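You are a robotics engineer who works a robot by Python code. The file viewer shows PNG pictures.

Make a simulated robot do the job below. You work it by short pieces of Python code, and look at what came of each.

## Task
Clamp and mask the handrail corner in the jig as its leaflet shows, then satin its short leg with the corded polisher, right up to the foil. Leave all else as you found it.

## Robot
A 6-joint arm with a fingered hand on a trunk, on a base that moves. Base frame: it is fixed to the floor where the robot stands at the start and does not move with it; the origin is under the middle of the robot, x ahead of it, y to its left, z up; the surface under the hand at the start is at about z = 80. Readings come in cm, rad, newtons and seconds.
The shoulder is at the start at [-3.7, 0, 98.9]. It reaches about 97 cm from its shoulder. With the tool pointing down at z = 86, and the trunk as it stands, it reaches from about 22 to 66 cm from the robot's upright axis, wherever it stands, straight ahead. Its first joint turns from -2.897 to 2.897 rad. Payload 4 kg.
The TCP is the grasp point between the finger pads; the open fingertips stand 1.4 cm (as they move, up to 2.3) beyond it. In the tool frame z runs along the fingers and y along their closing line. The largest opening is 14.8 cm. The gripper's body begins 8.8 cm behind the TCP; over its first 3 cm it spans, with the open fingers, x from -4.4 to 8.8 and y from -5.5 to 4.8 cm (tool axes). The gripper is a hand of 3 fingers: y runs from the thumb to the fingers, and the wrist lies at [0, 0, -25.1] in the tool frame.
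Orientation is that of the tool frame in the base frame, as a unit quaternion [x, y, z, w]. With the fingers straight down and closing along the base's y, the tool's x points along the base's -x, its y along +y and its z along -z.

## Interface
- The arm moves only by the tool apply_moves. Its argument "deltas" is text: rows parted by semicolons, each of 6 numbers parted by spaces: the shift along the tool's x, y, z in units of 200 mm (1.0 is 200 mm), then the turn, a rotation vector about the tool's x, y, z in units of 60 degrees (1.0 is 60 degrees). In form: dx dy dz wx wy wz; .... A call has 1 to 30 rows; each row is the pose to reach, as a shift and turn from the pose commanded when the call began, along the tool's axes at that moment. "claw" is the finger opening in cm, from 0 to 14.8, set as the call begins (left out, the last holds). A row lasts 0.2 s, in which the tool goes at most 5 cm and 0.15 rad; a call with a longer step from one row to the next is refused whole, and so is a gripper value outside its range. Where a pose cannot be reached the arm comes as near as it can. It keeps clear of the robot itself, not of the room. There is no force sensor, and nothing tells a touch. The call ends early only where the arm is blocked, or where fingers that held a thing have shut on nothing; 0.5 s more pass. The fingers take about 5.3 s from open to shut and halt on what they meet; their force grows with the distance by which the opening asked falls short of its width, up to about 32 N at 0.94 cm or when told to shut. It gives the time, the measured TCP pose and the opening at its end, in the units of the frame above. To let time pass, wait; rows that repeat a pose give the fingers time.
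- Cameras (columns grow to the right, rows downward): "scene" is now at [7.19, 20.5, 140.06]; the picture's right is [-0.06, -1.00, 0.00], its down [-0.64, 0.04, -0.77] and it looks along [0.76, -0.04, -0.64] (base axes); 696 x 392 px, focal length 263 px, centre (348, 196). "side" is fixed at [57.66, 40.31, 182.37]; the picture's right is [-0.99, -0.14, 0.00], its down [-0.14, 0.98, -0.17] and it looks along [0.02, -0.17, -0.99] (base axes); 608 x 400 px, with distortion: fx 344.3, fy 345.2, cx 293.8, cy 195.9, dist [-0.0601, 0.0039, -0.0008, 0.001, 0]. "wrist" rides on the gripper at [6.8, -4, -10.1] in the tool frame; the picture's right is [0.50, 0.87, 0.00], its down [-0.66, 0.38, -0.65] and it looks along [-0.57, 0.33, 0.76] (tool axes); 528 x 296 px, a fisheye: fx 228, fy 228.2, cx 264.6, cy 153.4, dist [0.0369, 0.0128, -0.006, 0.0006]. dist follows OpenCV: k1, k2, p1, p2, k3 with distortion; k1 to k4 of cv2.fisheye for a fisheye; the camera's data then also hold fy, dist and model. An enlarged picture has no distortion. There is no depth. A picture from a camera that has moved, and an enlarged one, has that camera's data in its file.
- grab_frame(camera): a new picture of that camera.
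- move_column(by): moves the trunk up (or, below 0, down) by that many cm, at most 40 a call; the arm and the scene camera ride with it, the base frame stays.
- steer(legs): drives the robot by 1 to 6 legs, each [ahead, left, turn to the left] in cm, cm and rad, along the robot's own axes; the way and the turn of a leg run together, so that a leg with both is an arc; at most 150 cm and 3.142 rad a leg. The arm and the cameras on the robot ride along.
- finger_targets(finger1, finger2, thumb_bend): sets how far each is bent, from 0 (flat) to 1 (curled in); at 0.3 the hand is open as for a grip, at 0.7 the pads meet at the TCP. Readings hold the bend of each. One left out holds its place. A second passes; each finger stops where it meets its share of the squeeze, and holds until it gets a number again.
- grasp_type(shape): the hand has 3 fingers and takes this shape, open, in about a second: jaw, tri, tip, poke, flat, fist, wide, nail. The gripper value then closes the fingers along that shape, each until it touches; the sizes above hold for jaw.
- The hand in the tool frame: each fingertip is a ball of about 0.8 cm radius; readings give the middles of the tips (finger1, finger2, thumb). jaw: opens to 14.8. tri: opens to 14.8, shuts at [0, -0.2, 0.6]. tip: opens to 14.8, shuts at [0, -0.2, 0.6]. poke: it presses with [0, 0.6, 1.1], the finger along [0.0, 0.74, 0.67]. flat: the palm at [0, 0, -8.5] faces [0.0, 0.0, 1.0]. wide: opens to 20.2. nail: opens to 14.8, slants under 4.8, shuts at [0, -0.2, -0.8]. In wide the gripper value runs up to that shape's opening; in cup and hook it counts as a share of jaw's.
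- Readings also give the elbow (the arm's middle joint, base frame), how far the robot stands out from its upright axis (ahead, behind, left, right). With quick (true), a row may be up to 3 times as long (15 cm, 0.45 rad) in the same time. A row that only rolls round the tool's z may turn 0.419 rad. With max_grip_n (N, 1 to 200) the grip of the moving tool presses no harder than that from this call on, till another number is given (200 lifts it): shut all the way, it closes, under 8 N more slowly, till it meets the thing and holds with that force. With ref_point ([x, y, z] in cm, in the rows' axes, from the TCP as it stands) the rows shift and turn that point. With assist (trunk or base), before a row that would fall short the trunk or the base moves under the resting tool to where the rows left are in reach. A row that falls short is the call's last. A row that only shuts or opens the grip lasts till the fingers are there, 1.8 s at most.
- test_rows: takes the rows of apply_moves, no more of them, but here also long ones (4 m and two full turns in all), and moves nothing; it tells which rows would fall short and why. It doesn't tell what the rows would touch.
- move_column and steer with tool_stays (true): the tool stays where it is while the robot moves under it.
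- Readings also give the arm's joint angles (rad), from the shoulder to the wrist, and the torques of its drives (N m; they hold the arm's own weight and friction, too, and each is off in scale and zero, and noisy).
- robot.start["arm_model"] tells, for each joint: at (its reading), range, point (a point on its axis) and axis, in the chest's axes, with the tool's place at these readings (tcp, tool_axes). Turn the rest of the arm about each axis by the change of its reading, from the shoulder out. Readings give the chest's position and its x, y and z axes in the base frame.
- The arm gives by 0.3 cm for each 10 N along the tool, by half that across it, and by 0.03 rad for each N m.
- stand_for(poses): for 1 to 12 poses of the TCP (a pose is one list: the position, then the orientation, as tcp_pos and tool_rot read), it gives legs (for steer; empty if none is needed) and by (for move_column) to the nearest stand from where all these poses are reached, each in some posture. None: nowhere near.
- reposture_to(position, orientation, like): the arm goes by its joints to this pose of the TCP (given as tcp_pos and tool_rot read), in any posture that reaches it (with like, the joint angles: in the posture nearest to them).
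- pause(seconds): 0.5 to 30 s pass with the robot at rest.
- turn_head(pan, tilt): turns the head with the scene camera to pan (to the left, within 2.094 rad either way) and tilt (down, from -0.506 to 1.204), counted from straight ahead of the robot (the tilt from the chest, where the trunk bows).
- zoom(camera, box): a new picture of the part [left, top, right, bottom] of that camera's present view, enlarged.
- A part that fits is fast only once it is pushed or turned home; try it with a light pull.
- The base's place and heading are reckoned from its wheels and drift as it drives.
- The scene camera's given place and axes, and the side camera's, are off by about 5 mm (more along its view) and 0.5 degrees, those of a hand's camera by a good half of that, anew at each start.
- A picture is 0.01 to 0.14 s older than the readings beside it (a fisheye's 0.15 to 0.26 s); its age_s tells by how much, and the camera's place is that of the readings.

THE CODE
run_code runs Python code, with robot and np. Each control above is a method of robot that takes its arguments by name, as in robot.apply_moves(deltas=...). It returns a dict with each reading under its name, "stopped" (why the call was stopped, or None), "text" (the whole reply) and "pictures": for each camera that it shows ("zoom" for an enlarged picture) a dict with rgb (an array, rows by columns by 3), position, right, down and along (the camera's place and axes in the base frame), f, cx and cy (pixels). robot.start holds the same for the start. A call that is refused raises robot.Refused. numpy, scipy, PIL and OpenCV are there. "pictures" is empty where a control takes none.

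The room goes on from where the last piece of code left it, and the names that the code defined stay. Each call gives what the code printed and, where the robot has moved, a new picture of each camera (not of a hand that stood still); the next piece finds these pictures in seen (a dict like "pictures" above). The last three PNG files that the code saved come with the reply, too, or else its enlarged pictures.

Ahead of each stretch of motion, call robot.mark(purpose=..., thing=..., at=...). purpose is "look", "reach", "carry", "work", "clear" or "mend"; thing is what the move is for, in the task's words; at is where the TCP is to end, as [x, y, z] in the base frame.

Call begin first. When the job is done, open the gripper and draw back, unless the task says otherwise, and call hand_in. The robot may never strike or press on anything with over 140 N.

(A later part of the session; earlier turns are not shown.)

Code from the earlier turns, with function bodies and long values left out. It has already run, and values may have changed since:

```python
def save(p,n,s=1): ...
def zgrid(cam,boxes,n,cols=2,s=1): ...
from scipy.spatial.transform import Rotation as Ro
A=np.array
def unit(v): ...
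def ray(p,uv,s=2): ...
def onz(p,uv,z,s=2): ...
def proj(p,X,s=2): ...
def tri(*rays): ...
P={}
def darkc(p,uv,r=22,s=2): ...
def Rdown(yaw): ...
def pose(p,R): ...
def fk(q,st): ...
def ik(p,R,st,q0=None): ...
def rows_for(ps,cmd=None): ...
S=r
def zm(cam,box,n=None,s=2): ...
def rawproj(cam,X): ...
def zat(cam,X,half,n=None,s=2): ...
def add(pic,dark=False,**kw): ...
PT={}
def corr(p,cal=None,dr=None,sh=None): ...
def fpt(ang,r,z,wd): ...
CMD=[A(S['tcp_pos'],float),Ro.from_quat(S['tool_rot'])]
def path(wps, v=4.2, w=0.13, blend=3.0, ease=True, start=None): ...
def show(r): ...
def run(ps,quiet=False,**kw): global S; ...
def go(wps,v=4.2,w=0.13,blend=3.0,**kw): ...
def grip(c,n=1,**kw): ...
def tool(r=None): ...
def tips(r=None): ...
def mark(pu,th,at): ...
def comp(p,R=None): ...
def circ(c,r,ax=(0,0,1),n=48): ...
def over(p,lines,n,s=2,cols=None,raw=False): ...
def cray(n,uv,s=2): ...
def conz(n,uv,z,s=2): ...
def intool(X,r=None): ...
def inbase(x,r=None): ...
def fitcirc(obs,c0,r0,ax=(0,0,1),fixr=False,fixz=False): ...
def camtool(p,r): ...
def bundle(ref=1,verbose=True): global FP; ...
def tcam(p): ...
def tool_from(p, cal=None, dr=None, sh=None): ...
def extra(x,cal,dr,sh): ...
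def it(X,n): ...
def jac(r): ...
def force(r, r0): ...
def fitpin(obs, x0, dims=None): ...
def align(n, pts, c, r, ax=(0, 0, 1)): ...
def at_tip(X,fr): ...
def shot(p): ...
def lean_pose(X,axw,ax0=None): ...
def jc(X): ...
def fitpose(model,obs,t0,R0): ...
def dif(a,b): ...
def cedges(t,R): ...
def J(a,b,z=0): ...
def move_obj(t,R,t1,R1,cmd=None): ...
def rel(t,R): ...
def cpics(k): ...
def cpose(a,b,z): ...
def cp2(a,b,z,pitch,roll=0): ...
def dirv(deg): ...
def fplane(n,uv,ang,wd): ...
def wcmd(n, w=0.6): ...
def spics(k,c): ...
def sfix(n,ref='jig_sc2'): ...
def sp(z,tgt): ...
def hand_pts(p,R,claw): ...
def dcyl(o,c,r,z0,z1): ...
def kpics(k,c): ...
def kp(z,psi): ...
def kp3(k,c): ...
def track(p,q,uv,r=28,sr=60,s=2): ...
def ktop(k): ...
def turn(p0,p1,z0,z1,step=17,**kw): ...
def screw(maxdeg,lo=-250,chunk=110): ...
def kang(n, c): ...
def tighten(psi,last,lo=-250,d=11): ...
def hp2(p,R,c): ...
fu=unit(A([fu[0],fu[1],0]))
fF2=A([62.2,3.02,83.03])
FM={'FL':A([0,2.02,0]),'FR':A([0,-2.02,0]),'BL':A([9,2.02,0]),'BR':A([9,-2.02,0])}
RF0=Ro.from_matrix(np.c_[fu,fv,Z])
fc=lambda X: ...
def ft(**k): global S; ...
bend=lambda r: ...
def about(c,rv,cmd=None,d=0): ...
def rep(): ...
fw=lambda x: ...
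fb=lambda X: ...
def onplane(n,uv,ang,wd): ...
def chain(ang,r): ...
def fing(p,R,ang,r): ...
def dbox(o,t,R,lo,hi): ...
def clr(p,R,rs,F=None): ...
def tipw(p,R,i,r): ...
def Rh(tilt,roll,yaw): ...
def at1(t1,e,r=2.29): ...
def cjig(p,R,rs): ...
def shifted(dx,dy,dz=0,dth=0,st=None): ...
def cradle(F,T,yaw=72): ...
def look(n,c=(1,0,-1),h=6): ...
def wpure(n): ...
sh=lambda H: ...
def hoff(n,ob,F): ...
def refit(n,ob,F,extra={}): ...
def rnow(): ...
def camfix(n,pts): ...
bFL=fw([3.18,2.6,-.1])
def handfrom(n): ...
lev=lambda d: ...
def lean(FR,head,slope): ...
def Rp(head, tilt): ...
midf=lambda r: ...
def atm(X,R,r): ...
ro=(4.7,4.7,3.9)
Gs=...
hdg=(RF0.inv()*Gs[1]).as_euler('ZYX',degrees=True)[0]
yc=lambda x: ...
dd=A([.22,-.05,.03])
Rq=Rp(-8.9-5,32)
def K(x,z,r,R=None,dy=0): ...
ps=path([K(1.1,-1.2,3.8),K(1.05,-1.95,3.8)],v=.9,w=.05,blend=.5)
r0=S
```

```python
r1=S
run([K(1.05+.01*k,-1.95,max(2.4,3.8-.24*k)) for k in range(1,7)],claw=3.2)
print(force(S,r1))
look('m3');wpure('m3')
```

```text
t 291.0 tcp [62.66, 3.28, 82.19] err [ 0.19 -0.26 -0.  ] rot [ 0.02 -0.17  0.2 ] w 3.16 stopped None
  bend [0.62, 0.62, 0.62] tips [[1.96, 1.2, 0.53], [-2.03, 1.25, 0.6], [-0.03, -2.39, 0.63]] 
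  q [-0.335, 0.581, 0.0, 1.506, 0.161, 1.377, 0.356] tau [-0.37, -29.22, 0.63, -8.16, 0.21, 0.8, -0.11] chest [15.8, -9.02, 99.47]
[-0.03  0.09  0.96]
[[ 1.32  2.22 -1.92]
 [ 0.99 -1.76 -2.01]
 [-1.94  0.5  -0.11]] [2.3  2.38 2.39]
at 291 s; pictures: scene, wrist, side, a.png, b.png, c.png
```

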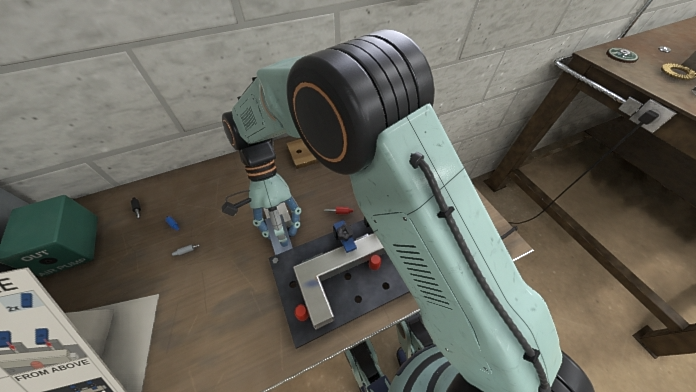

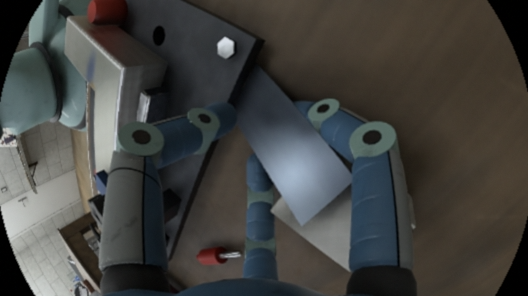

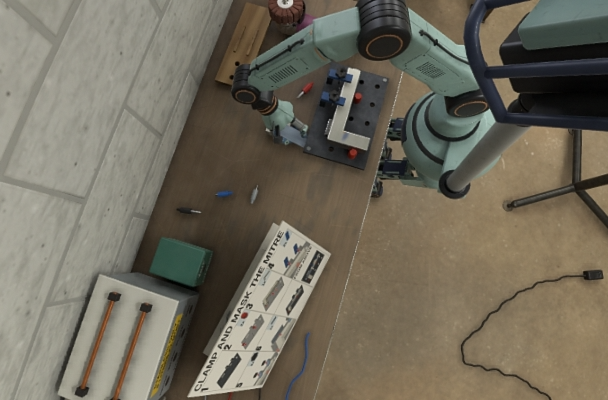

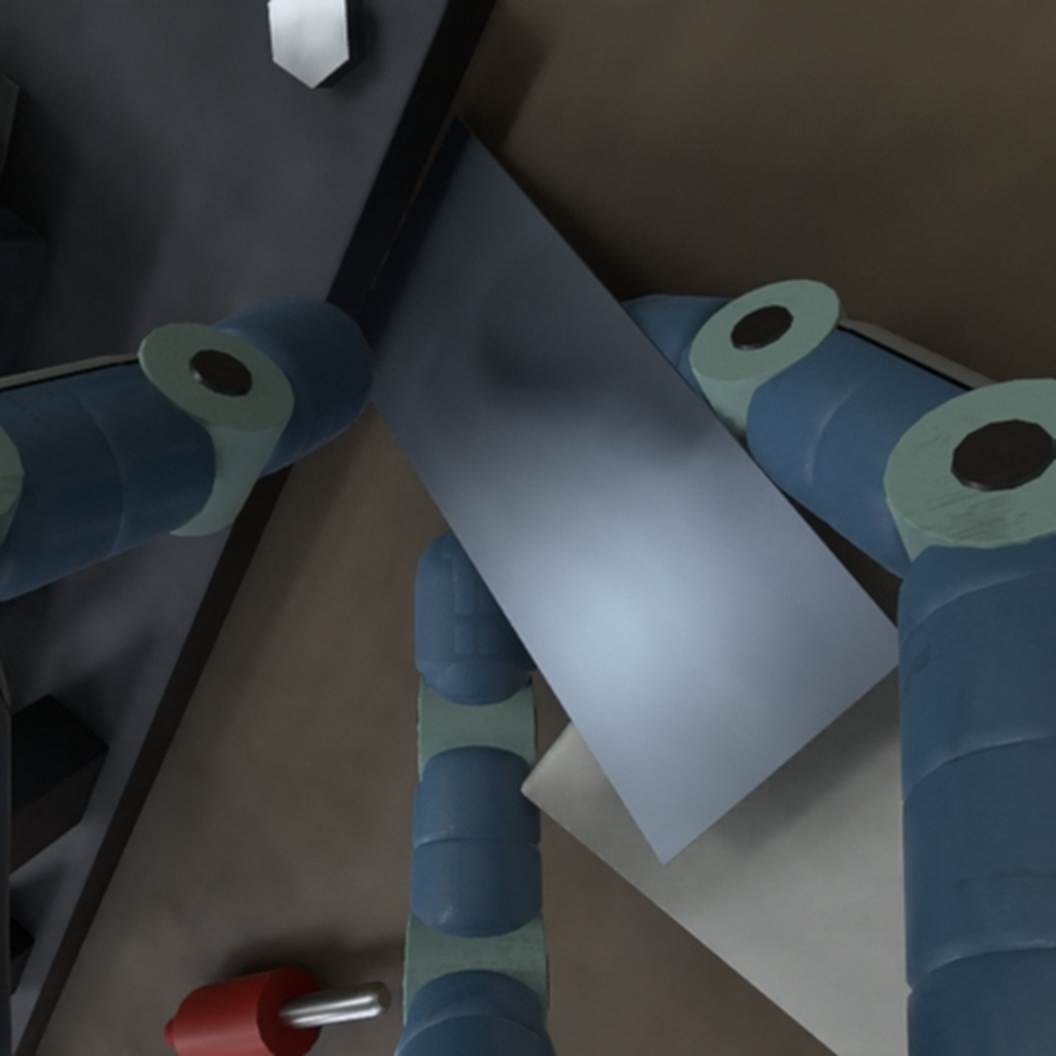

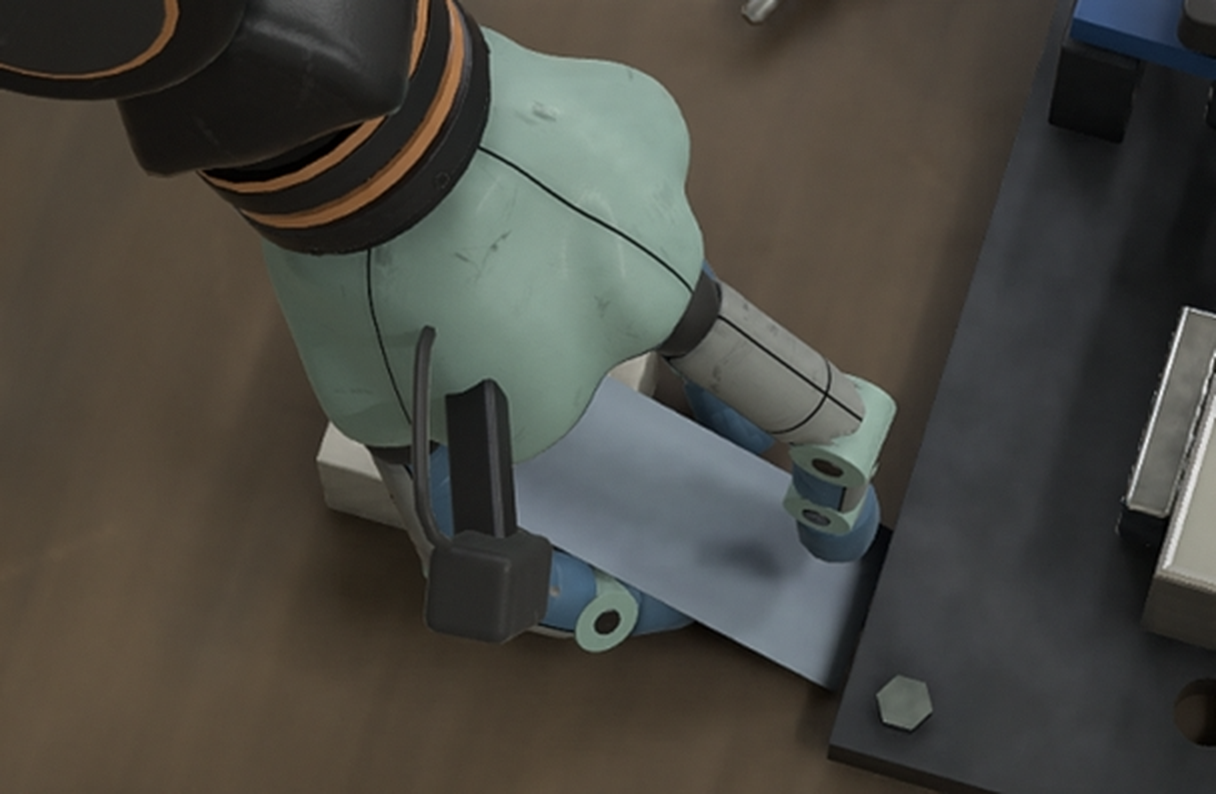

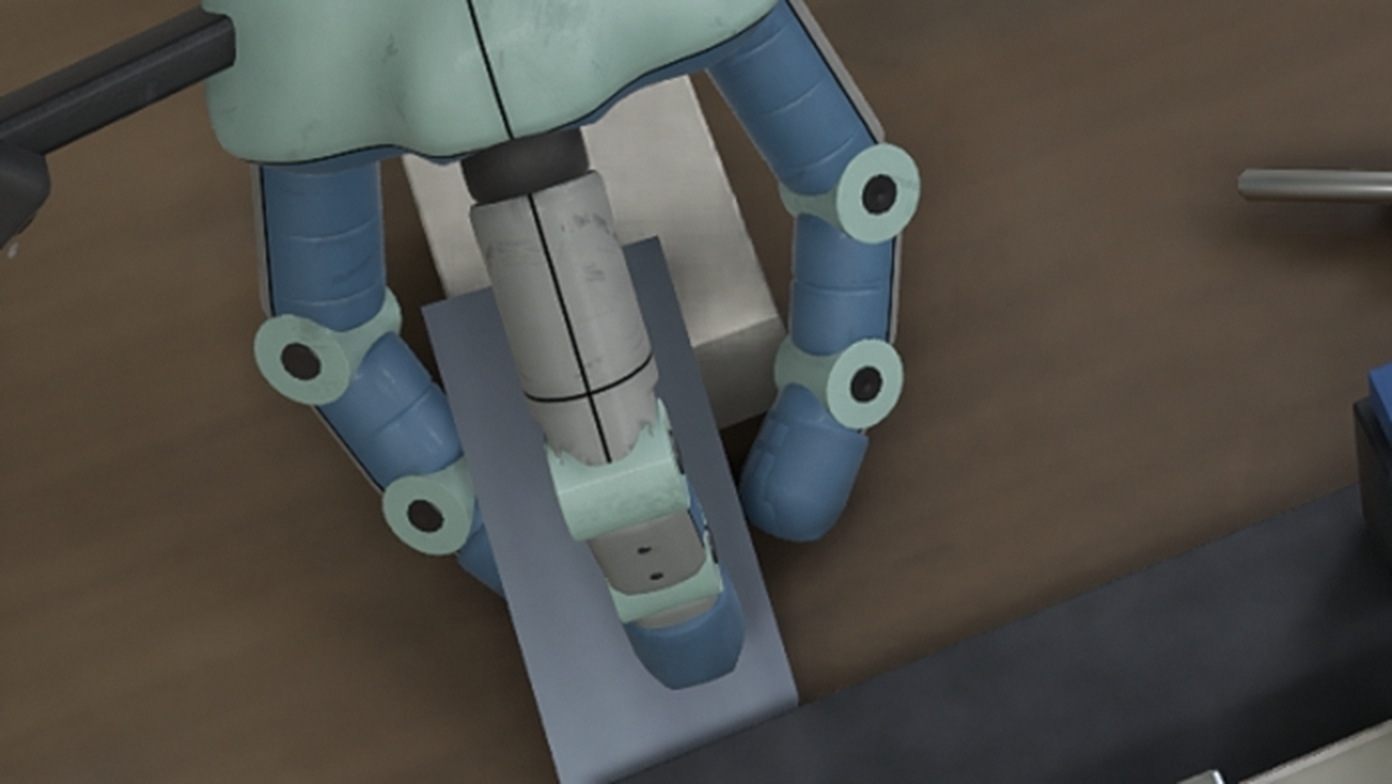

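```python
d3=camfix('m3',[(fw([3.18,-2.5,-.1]),(521,790)),(PT['boltB'],(308,33))]) if False else None
d2=camfix('m2',[(bFL,(703,498)),(fw([3.18,-2.5,-.1]),(481,768)),(fw([3.18,2.6,-3.1]),(756,421))])
d3=A([.22,-.15,.03])
P['m3x']=dict(P['m3'],position=P['m3']['position']+d3)
print(proj(corr(P['m3x']),A([fw([3.18,-2.5,-.1]),PT['boltB']])))
Gs=refit('m3x',{'FL':(459,114),'BR':(665,864)},Gs,{'m3d':{'FL':(832,689)},'m3s':{'BR':(657,236),'BL':(421,306)}})
for c in clr(CMD[0]+d3,CMD[1],(2.38,)*3,Gs):print(c)
hdg=(RF0.inv()*Gs[1]).as_euler('ZYX',degrees=True)[0]
for h in(-5,-10,-15):
  for tl in(22,32):
    R=Rp(-8.9+h,tl)
    for x in(.9,1.1,1.3):
        K_=atm([x,yc(x)-.2,-2.08],R,2.38);print(h,tl,x,[(c['blk'],c['foil']) for c in clr(*K_,(2.38,2.38,1.3),Gs)])
L=[[Gs[1].apply(FM[k])+Gs[0] for k in('FL','FR','BR','BL','FL')]]
over(P['m3x'],L,'a.png');P['m3z']=zat('scene',tips()[1],2.5,'b.png')
```

```text
hand off [ 0.25 -0.05  0.11] [ 2.  3. -1. -1. -1. -3.]
[[516.23 790.08]
 [305.26  22.03]]
res [ 0.  0. -0. -1.  2.  1. -1. -1.  1. -1.]
[[-2.89, 3.55, -2.98], [-3.04, -0.48, -3.21], [5.14, 3.04, 1.04], [5.0, -0.99, 0.81]] [ -3.63 -26.52   3.62]
{'blk': 0.07, 'pl': 3.7, 'tab': 0.4, 'foil': -0.17, 'at': [4.27, 1.11, -0.92]}
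{'blk': -0.07, 'pl': 3.34, 'tab': 0.4, 'foil': 0.31, 'at': [4.18, -3.0, -0.61]}
{'blk': 4.19, 'pl': 1.53, 'tab': 2.29, 'foil': 1.45, 'at': [2.36, -0.68, 2.27]}
-5 22 0.9 [(0.88, -0.07), (-0.28, -0.15), (3.73, 0.22)]
-5 22 1.1 [(0.75, 0.01), (-0.43, -0.08), (3.53, 0.13)]
-5 22 1.3 [(0.62, 0.09), (-0.56, 0.0), (3.33, 0.05)]
-5 32 0.9 [(0.79, 0.03), (-0.58, -0.15), (3.52, 0.48)]
-5 32 1.1 [(0.67, 0.12), (-0.66, -0.07), (3.32, 0.39)]
-5 32 1.3 [(0.55, 0.2), (-0.75, 0.02), (3.12, 0.3)]
-10 22 0.9 [(0.64, -0.01), (0.08, -0.23), (3.7, 0.2)]
-10 22 1.1 [(0.53, 0.07), (-0.09, -0.15), (3.5, 0.12)]
-10 22 1.3 [(0.42, 0.14), (-0.24, -0.07), (3.3, 0.03)]
-10 32 0.9 [(0.56, 0.11), (-0.26, -0.23), (3.5, 0.46)]
-10 32 1.1 [(0.45, 0.19), (-0.35, -0.15), (3.3, 0.38)]
-10 32 1.3 [(0.35, 0.28), (-0.45, -0.06), (3.1, 0.29)]
-15 22 0.9 [(0.41, 0.03), (0.43, -0.32), (3.66, 0.18)]
-15 22 1.1 [(0.31, 0.09), (0.27, -0.23), (3.46, 0.09)]
-15 22 1.3 [(0.21, 0.12), (0.1, -0.16), (3.26, -0.0)]
-15 32 0.9 [(0.33, 0.18), (0.1, -0.32), (3.46, 0.44)]
-15 32 1.1 [(0.24, 0.22), (-0.03, -0.23), (3.26, 0.35)]
-15 32 1.3 [(0.15, 0.25), (-0.14, -0.15), (3.06, 0.26)]
at 291 s; pictures: a.png, b.png
```

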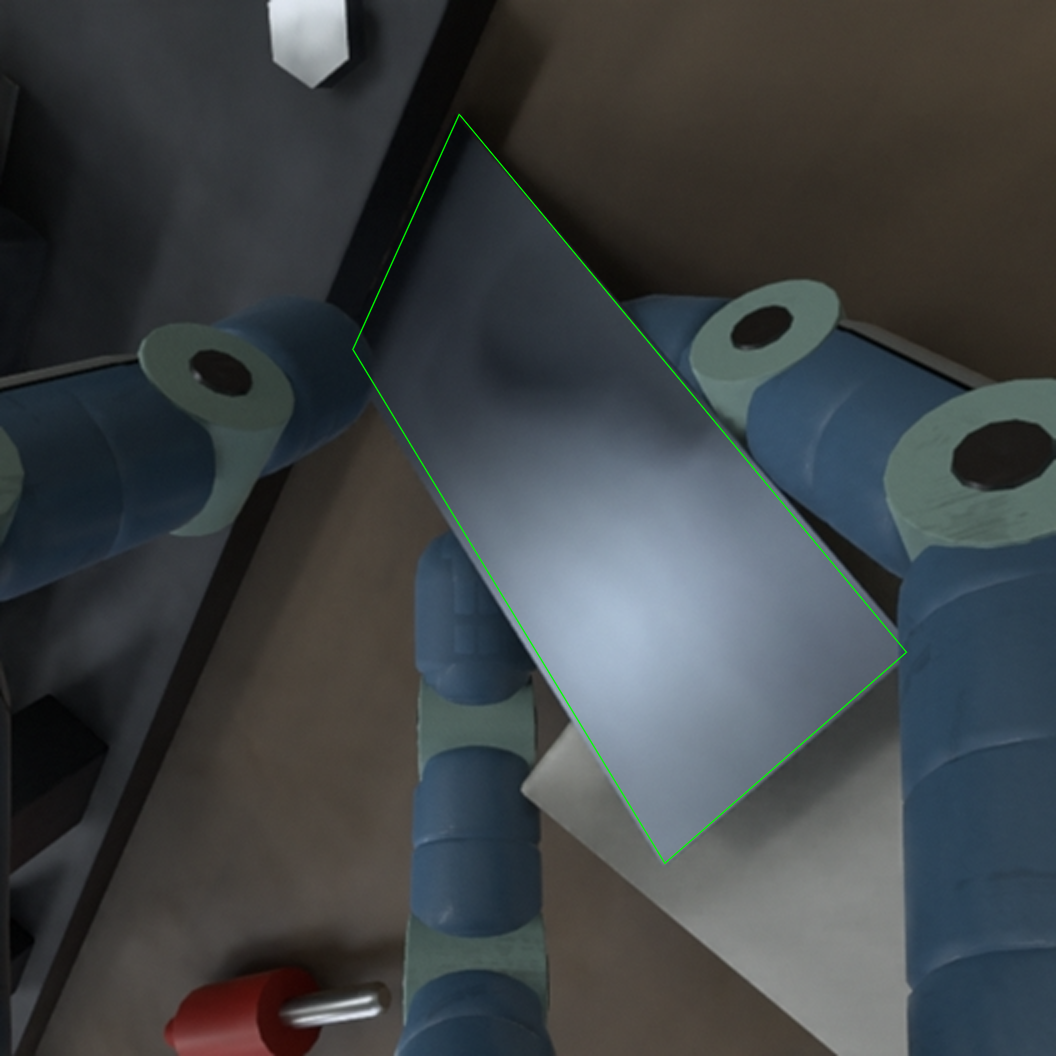

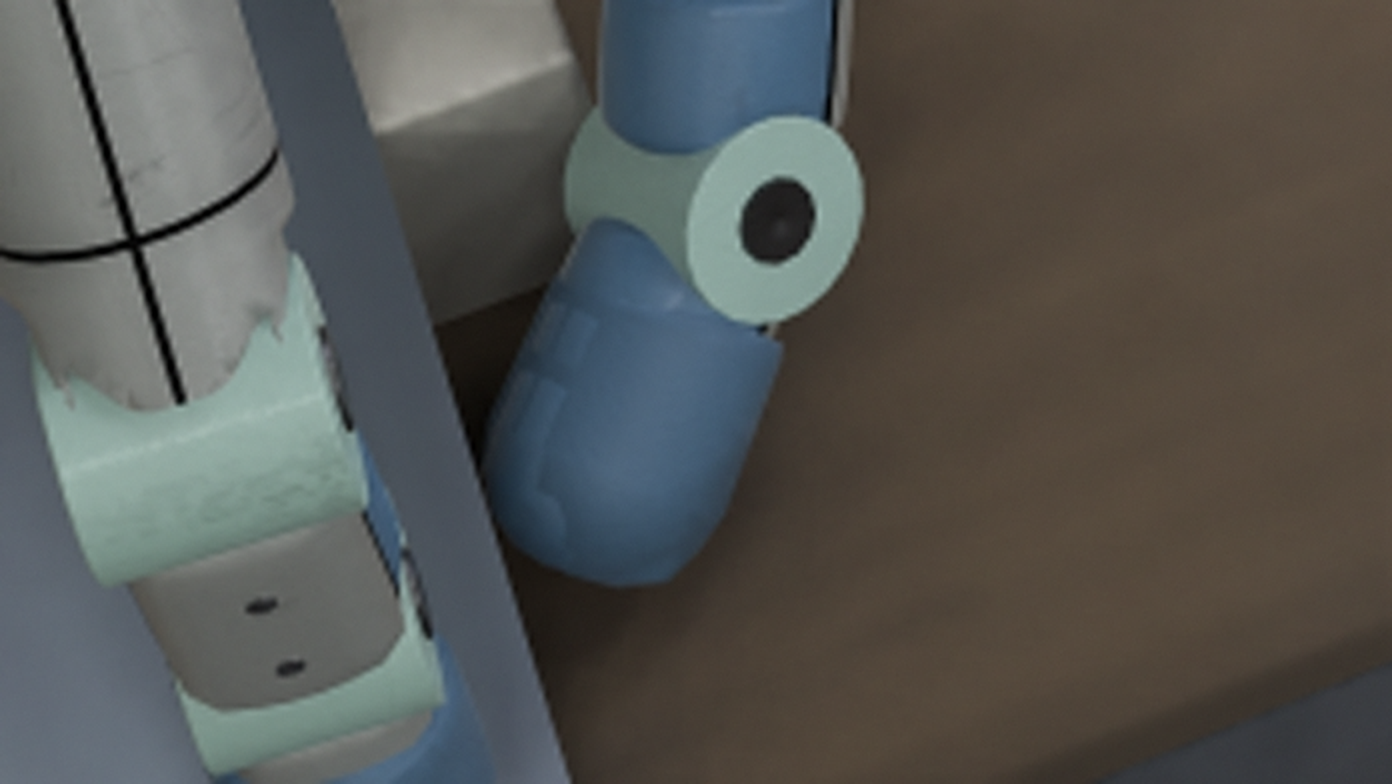

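```python
def at2(X,R,r=2.38): return (fw(X)-R.apply(fpt(150,r,.6,0)),R)
best=[]
for h in(-3,-6,-9):
  for tl in(16,20,24):
    R=Ro.from_rotvec(fu*np.radians(2))*Rp(-8.9+h,tl)
    for x in(1.15,1.3):
        H=at2([x,-1.7,-2.05],R);a=clr(*H,(2.38,)*3,Gs);b=clr(*H,(1.3,2.38,2.38),Gs);print(h,tl,x,[(c['blk'],c['foil']) for c in a[:2]],b[0]['blk'],a[1]['at'],b[0]['at'])
```

```text
-3 16 1.15 [(0.21, -0.58), (0.05, 0.43)] -0.07 [4.32, -3.03, -0.8] [3.95, 0.17, -0.52]
-3 16 1.3 [(0.12, -0.51), (-0.04, 0.47)] -0.19 [4.46, -3.02, -0.87] [4.08, 0.17, -0.59]
-3 20 1.15 [(0.16, -0.49), (-0.03, 0.43)] -0.19 [4.32, -3.03, -0.8] [3.97, 0.17, -0.5]
-3 20 1.3 [(0.07, -0.43), (-0.11, 0.47)] -0.29 [4.46, -3.02, -0.87] [4.11, 0.18, -0.56]
-3 24 1.15 [(0.12, -0.4), (-0.08, 0.43)] -0.3 [4.32, -3.03, -0.8] [4.0, 0.17, -0.47]
-3 24 1.3 [(0.03, -0.34), (-0.16, 0.47)] -0.37 [4.46, -3.02, -0.87] [4.13, 0.18, -0.54]
-6 16 1.15 [(-0.01, -0.52), (0.15, 0.43)] -0.31 [4.32, -3.03, -0.8] [4.1, 0.19, -0.6]
-6 16 1.3 [(-0.1, -0.48), (0.06, 0.47)] -0.42 [4.46, -3.02, -0.87] [4.23, 0.19, -0.67]
-6 20 1.15 [(-0.05, -0.46), (0.08, 0.43)] -0.42 [4.32, -3.03, -0.8] [4.12, 0.19, -0.57]
-6 20 1.3 [(-0.14, -0.43), (-0.01, 0.47)] -0.51 [4.46, -3.02, -0.87] [4.26, 0.19, -0.64]
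-6 24 1.15 [(-0.09, -0.4), (0.03, 0.43)] -0.5 [4.32, -3.03, -0.8] [4.15, 0.19, -0.55]
-6 24 1.3 [(-0.17, -0.36), (-0.06, 0.47)] -0.56 [4.46, -3.02, -0.87] [4.28, 0.19, -0.61]
-9 16 1.15 [(-0.22, -0.55), (0.26, 0.43)] -0.54 [4.32, -3.03, -0.8] [4.25, 0.2, -0.67]
-9 16 1.3 [(-0.31, -0.52), (0.16, 0.47)] -0.61 [4.46, -3.02, -0.87] [4.38, 0.21, -0.74]
-9 20 1.15 [(-0.26, -0.5), (0.19, 0.43)] -0.63 [4.32, -3.03, -0.8] [4.27, 0.2, -0.65]
-9 20 1.3 [(-0.34, -0.47), (0.09, 0.47)] -0.68 [4.46, -3.02, -0.87] [4.41, 0.21, -0.72]
-9 24 1.15 [(-0.3, -0.45), (0.13, 0.43)] -0.67 [4.32, -3.03, -0.8] [4.3, 0.2, -0.62]
-9 24 1.3 [(-0.37, -0.41), (0.04, 0.47)] -0.74 [4.46, -3.02, -0.87] [4.43, 0.2, -0.69]
at 291 s; pictures: none, as the robot has not moved
```

```python
R=Ro.from_rotvec(fu*np.radians(2))*Rp(-8.9-2.5,16)
H=at2([1.2,-1.65,-2.05],R);H=(H[0]-d3,H[1])
mark('mend','foil',H[0])
go([H],v=.2,w=.07)
P['m4a']=zat('scene',fF2+2*fu,7,None)
ft(finger1=bend(1.65))
print(force(S,r1))
look('m4');wpure('m4')
```

```text
t 292.9 tcp [62.46, 3.39, 81.89] err [ 0.11 -0.15 -0.04] rot [ 0.23 -0.14 -0.06] w 3.19 stopped None
  bend [0.62, 0.62, 0.62] tips [[1.96, 1.2, 0.53], [-2.03, 1.25, 0.6], [-0.03, -2.39, 0.63]] 
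  q [-0.379, 0.412, 0.0, 1.752, 0.087, 1.031, 0.365] tau [-0.74, -24.98, 0.44, -8.77, 0.11, 0.46, -0.05] chest [15.78, -9.02, 99.47]
t 293.8 tcp [62.47, 3.41, 81.9] err [ 0.12 -0.13 -0.03] rot [ 0.34 -0.08  0.09] w 2.09 stopped None
  bend [0.65, 0.62, 0.62] tips [[1.51, 0.89, 0.62], [-2.03, 1.25, 0.6], [-0.03, -2.39, 0.63]] 
  q [-0.379, 0.412, 0.0, 1.752, 0.087, 1.031, 0.365] tau [-0.39, -26.04, 0.96, -7.99, 0.12, 0.45, -0.05] chest [15.79, -9.02, 99.47]
[ 1.7   1.18 -6.13]
[[ 0.95  1.94 -1.91]
 [ 1.16 -1.61 -2.13]
 [-2.26  0.5  -1.07]] [1.75 2.38 2.39]
at 294 s; pictures: scene, wrist, side, a.png, b.png, c.png
```

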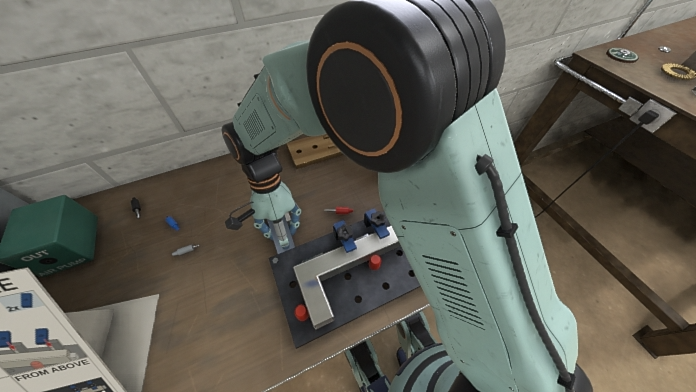

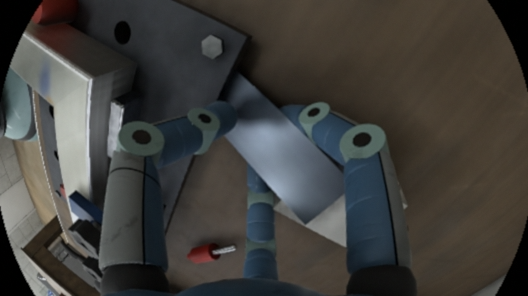

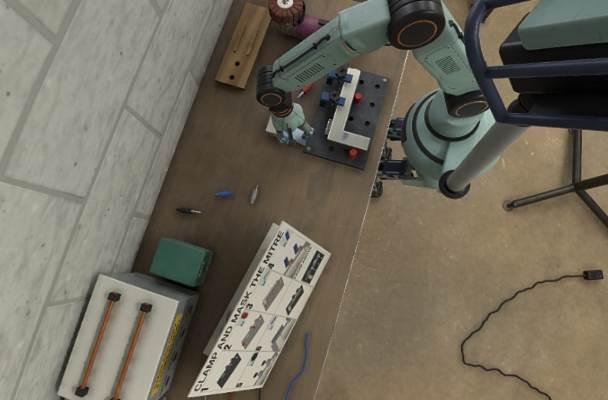

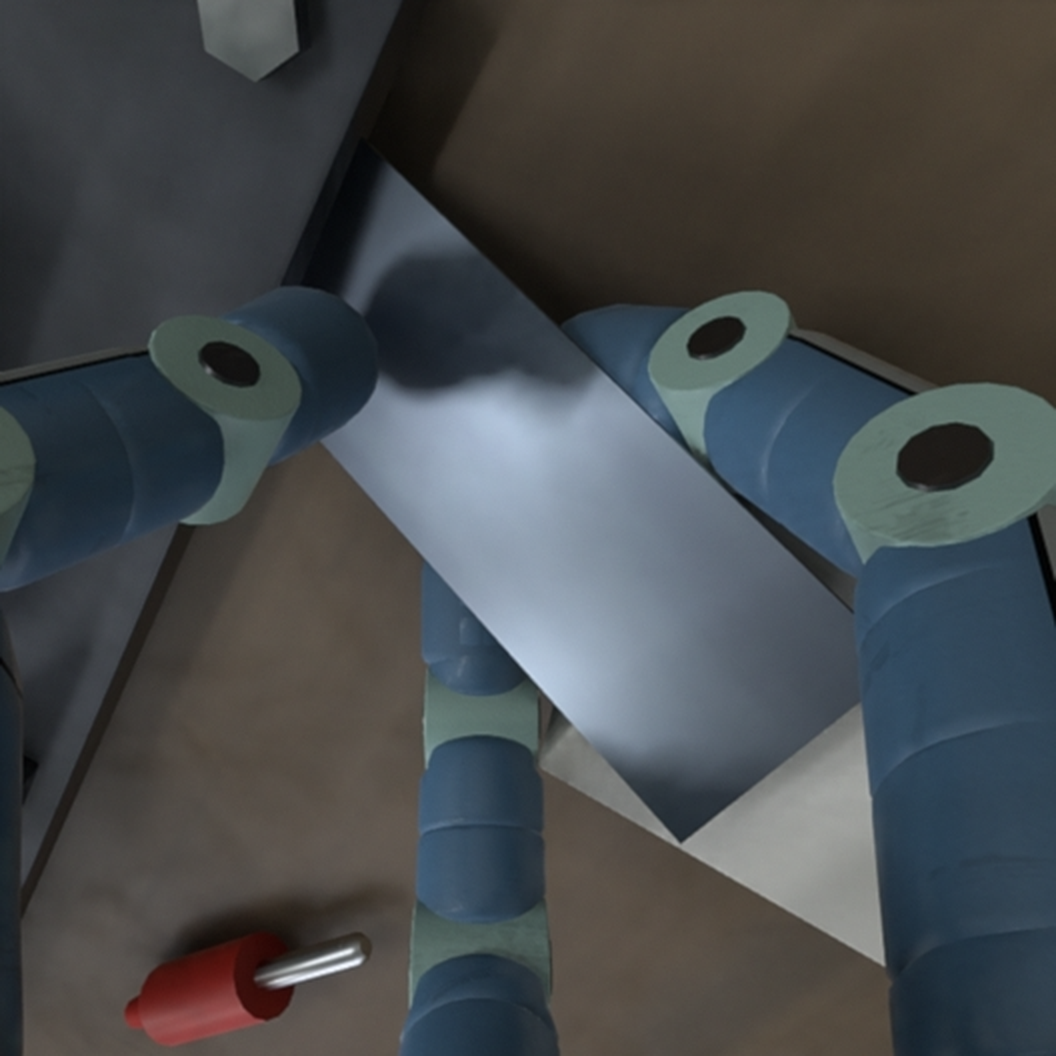

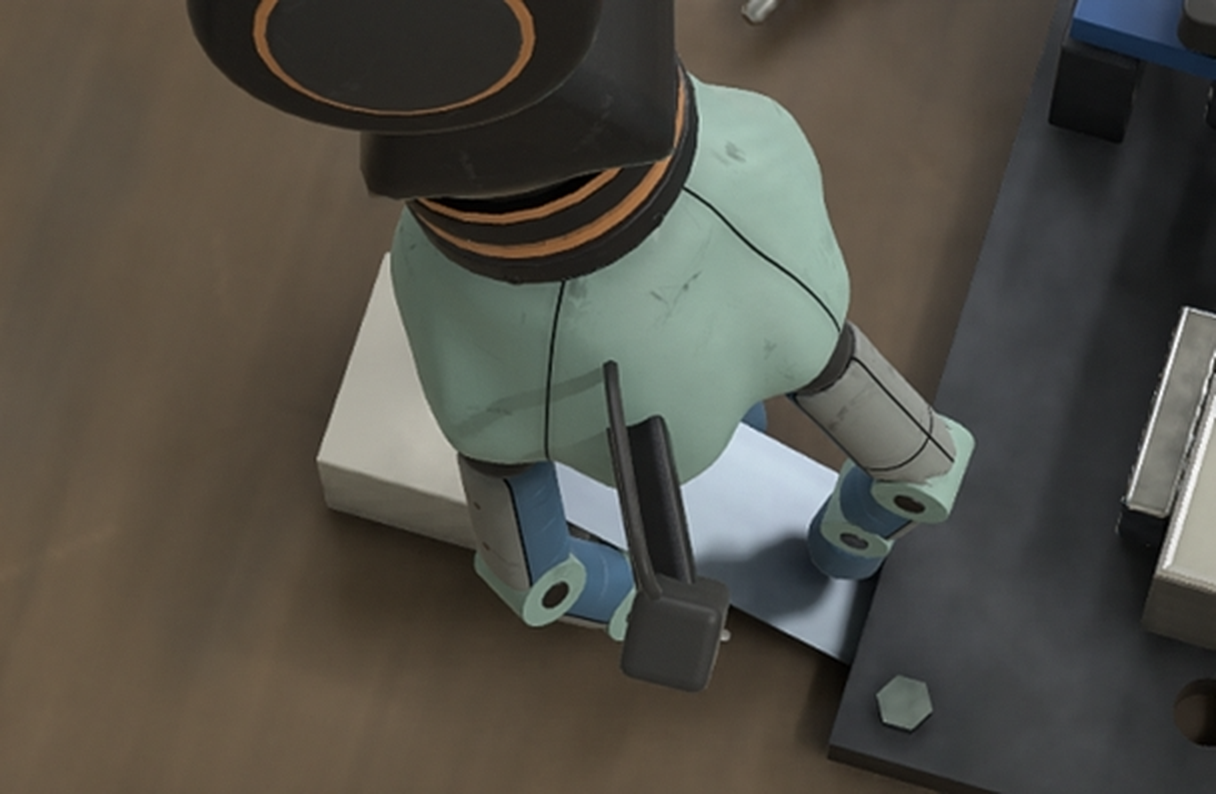

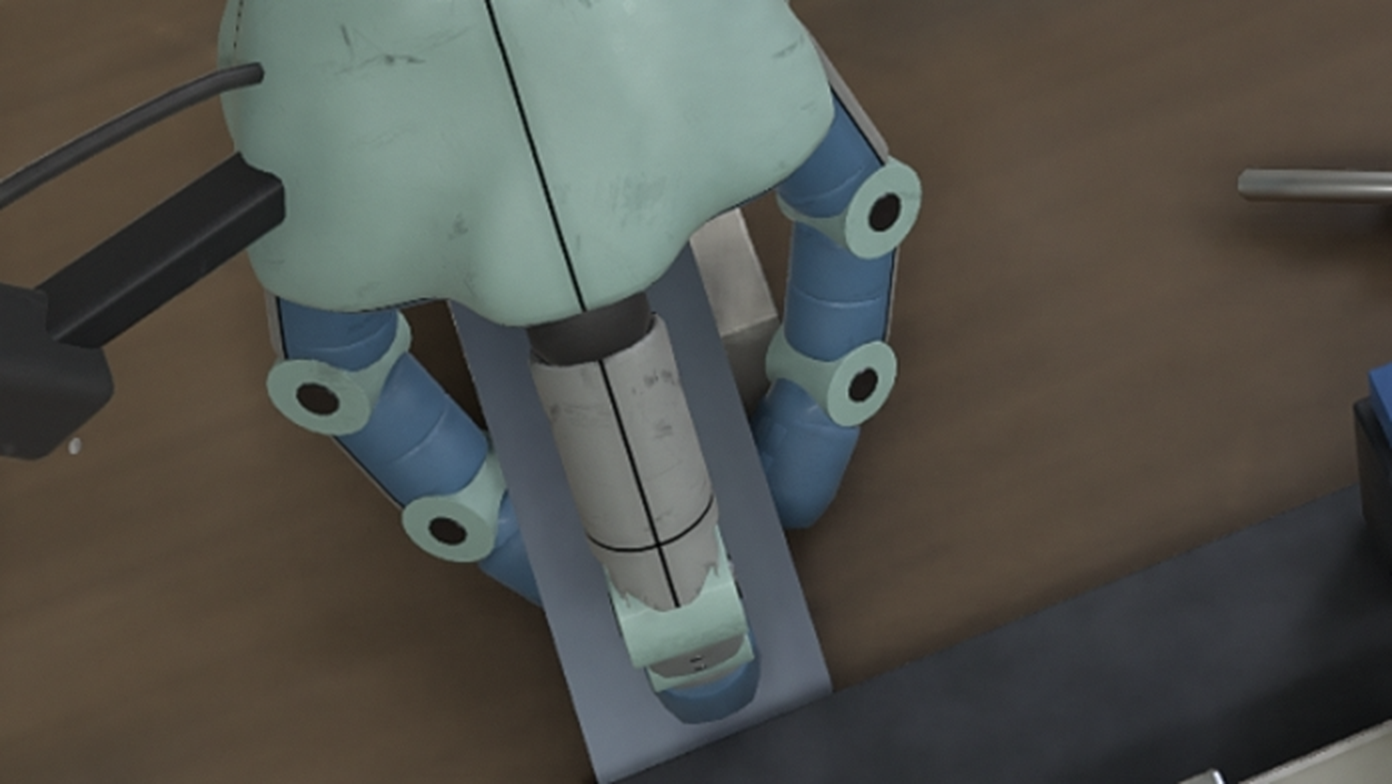

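```python
R=Rp(-8.9-3,24)
H=atm([1.2,.42,-.45],R,2.05);H=(H[0]-d3,H[1])
ps=path([H],v=.4,w=.05)
print([[c['blk'] for c in clr(q[0]+d3,q[1],(1.7,2.38,2.38))[:2]] for q in ps])
mark('mend','foil',H[0])
run(ps)
look('m5');wpure('m5')
```

```text
[[0.04, -0.06], [0.02, -0.08], [0.04, -0.08], [0.1, -0.02], [0.17, 0.06], [0.21, 0.12]]
t 295.4 tcp [62.61, 3.47, 83.61] err [ 0.06 -0.07  0.09] rot [ 0.07 -0.28  0.25] w 2.12 stopped None
  bend [0.65, 0.62, 0.62] tips [[1.51, 0.89, 0.62], [-2.03, 1.25, 0.6], [-0.03, -2.39, 0.63]] 
  q [-0.37, 0.476, 0.0, 1.609, 0.099, 1.248, 0.374] tau [-0.79, -27.98, 0.38, -7.96, 0.16, 0.63, -0.03] chest [15.79, -9.01, 99.47]
[[ 0.97  1.99 -0.34]
 [ 1.14 -1.56 -0.48]
 [-2.1   0.59  0.97]] [1.75 2.38 2.39]
at 295 s; pictures: scene, wrist, side, a.png, b.png, c.png
```

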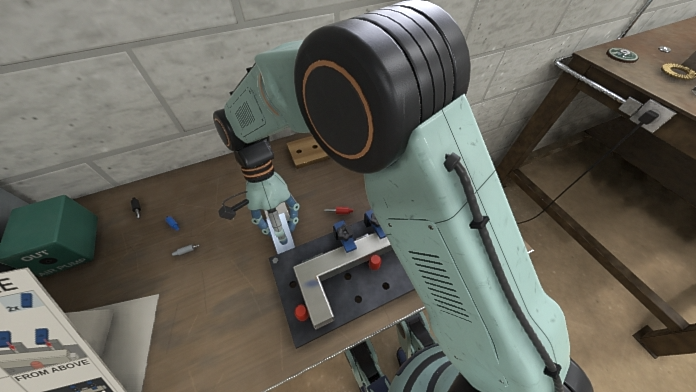

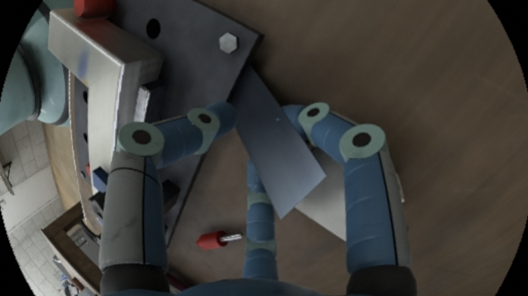

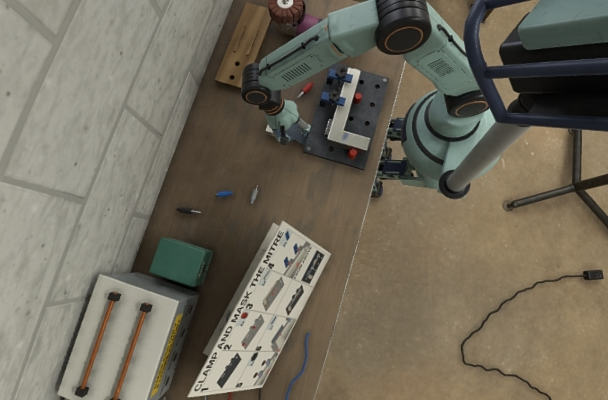

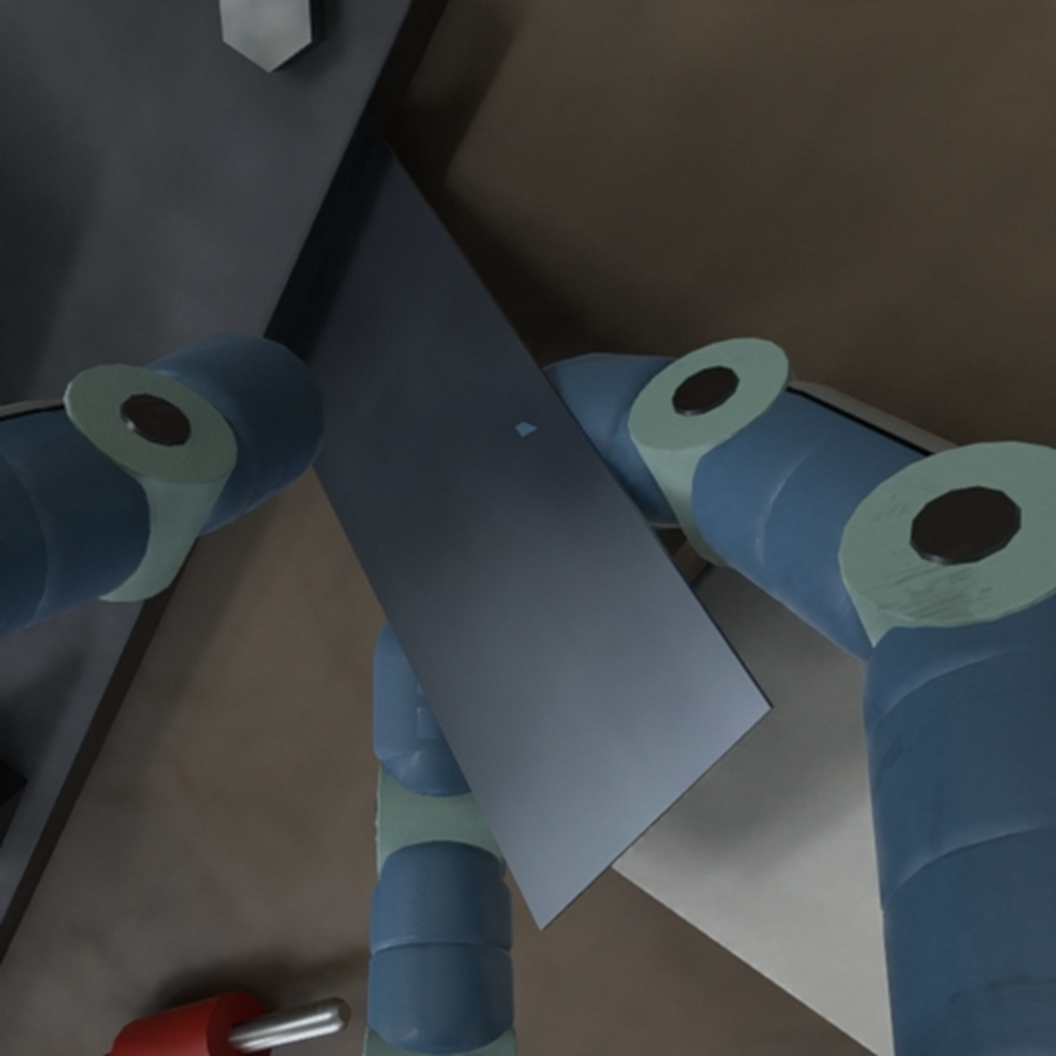

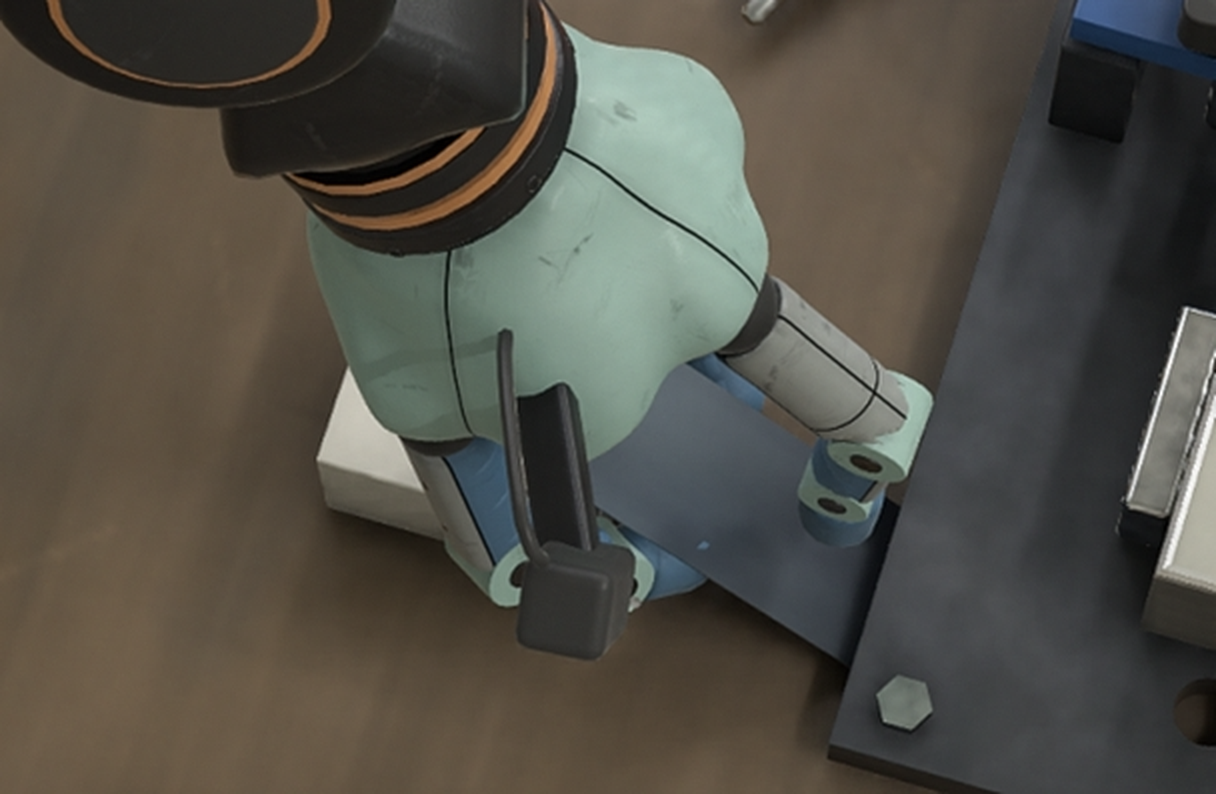

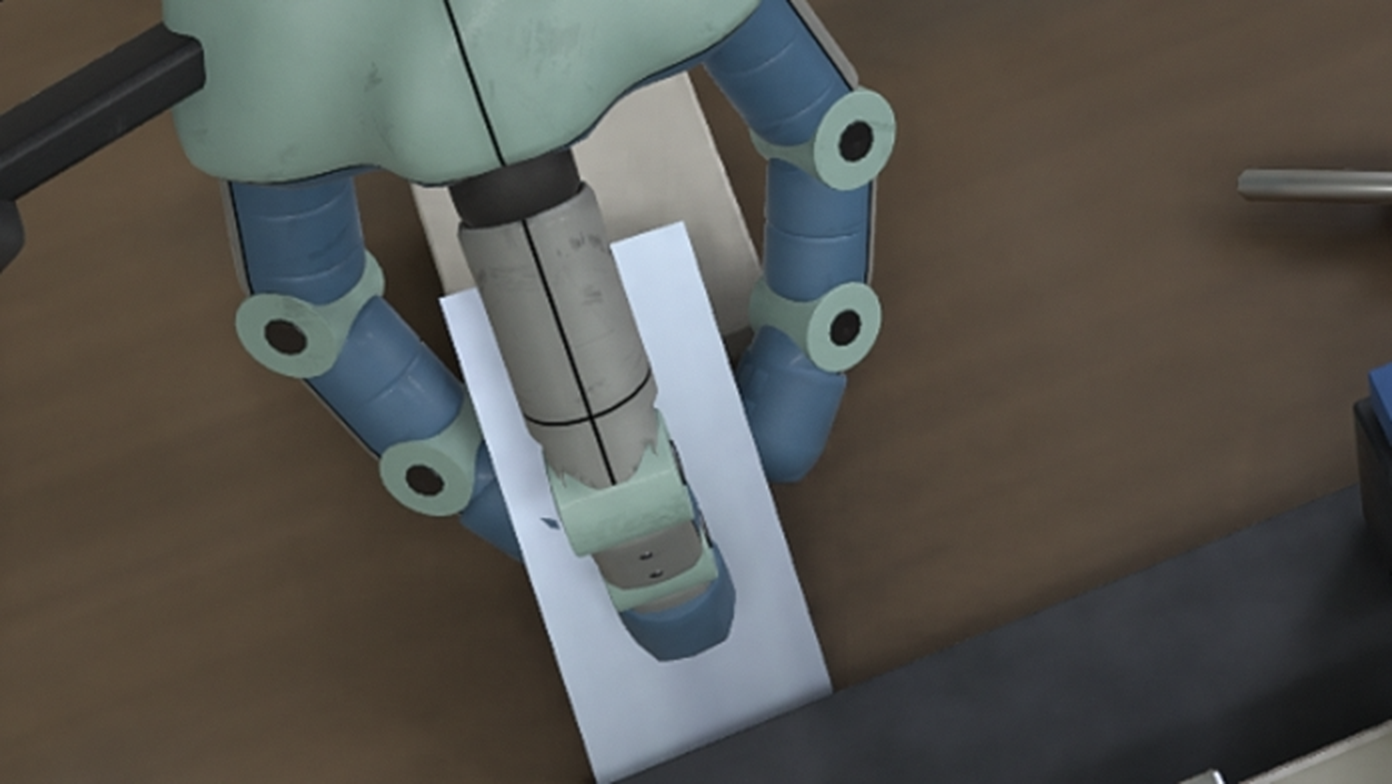

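```python
d3=A([.12,-.1,.05])
P['m5x']=dict(P['m5'],position=P['m5']['position']+d3)
Gs=refit('m5x',{'FL':(384,135),'BR':(541,929),'BL':(771,708)},Gs,{'m5s':{'BR':(684,222),'BL':(440,297)}})
for c in clr(CMD[0]+d3,CMD[1],(1.7,2.38,2.38),Gs):print(c)
hdg=(RF0.inv()*Gs[1]).as_euler('ZYX',degrees=True)[0]
assert abs(hdg)<6
R=Rp(-8.9+hdg,42.5)
H=atm([1.3,yc(1.3),.55],R,1.1);H=(H[0]-d3,H[1])
ps=path([H],v=.5,w=.08)
print([[c['blk'] for c in clr(q[0]+d3,q[1],(1.7,max(1.65,2.38-.3*(i+1)),2.38))[:2]] for i,q in enumerate(ps)],[c['blk'] for c in clr(H[0]+d3,H[1],(1.1,)*3)])
mark('mend','foil',H[0])
run(ps[:3],quiet=True)
run(ps[3:],claw=1.7)
P['m6a']=zat('scene',fF2+2*fu,7,None)
grip(0,n=2,max_grip_n=12)
look('m6',c=(1,0,0));wpure('m6')
```

```text
res [ 0. -0.  0.  2.  0.  1. -2.  4.  2.  5.]
[[-3.28, 2.99, -2.71], [-3.31, -1.04, -2.98], [3.78, 2.57, 2.85], [3.75, -1.46, 2.59]] [ -3.42 -38.21   4.84]
{'blk': 0.32, 'pl': 3.72, 'tab': 1.98, 'foil': -0.13, 'at': [4.87, 1.15, -0.77]}
{'blk': 0.2, 'pl': 3.79, 'tab': 1.84, 'foil': -0.0, 'at': [5.05, -2.4, -0.79]}
{'blk': 4.45, 'pl': 2.37, 'tab': 3.29, 'foil': 1.38, 'at': [3.37, -0.1, 2.2]}
[[0.29, 0.21], [0.24, 0.22], [0.18, 0.19], [0.14, 0.14], [0.13, 0.12], [0.13, 0.12], [0.14, 0.12]] [0.24, 0.28, 2.72]
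t 297.7 tcp [63.63, 3.5, 84.26] err [ 0.16 -0.12 -0.08] rot [-0.23 -0.01 -0.14] w 1.76 stopped None
  bend [0.66, 0.66, 0.65] tips [[1.29, 0.85, 0.48], [-1.48, 0.87, 0.57], [-0.02, -1.66, 0.64]] 
  q [-0.316, 0.702, 0.0, 1.283, 0.199, 1.66, 0.342] tau [-0.61, -31.92, 0.56, -8.13, 0.18, 0.91, -0.04] chest [15.78, -9.02, 99.47]
t 299.3 tcp [63.62, 3.5, 84.25] err [ 0.15 -0.12 -0.09] rot [-0.23 -0.01 -0.14] w 0.14 stopped None
  bend [0.71, 0.71, 0.7] tips [[0.63, 0.39, 0.49], [-0.58, 0.38, 0.55], [-0.08, -0.75, 0.48]] 
  q [-0.316, 0.702, 0.0, 1.283, 0.199, 1.66, 0.34] tau [-0.8, -31.47, 0.88, -8.62, 0.21, 0.9, -0.01] chest [15.79, -9.02, 99.47]
[[1.32 1.32 0.59]
 [1.2  0.12 0.56]
 [0.45 0.67 1.37]] [0.74 0.69 0.75]
at 299 s; pictures: scene, wrist, side, a.png, b.png, c.png
```

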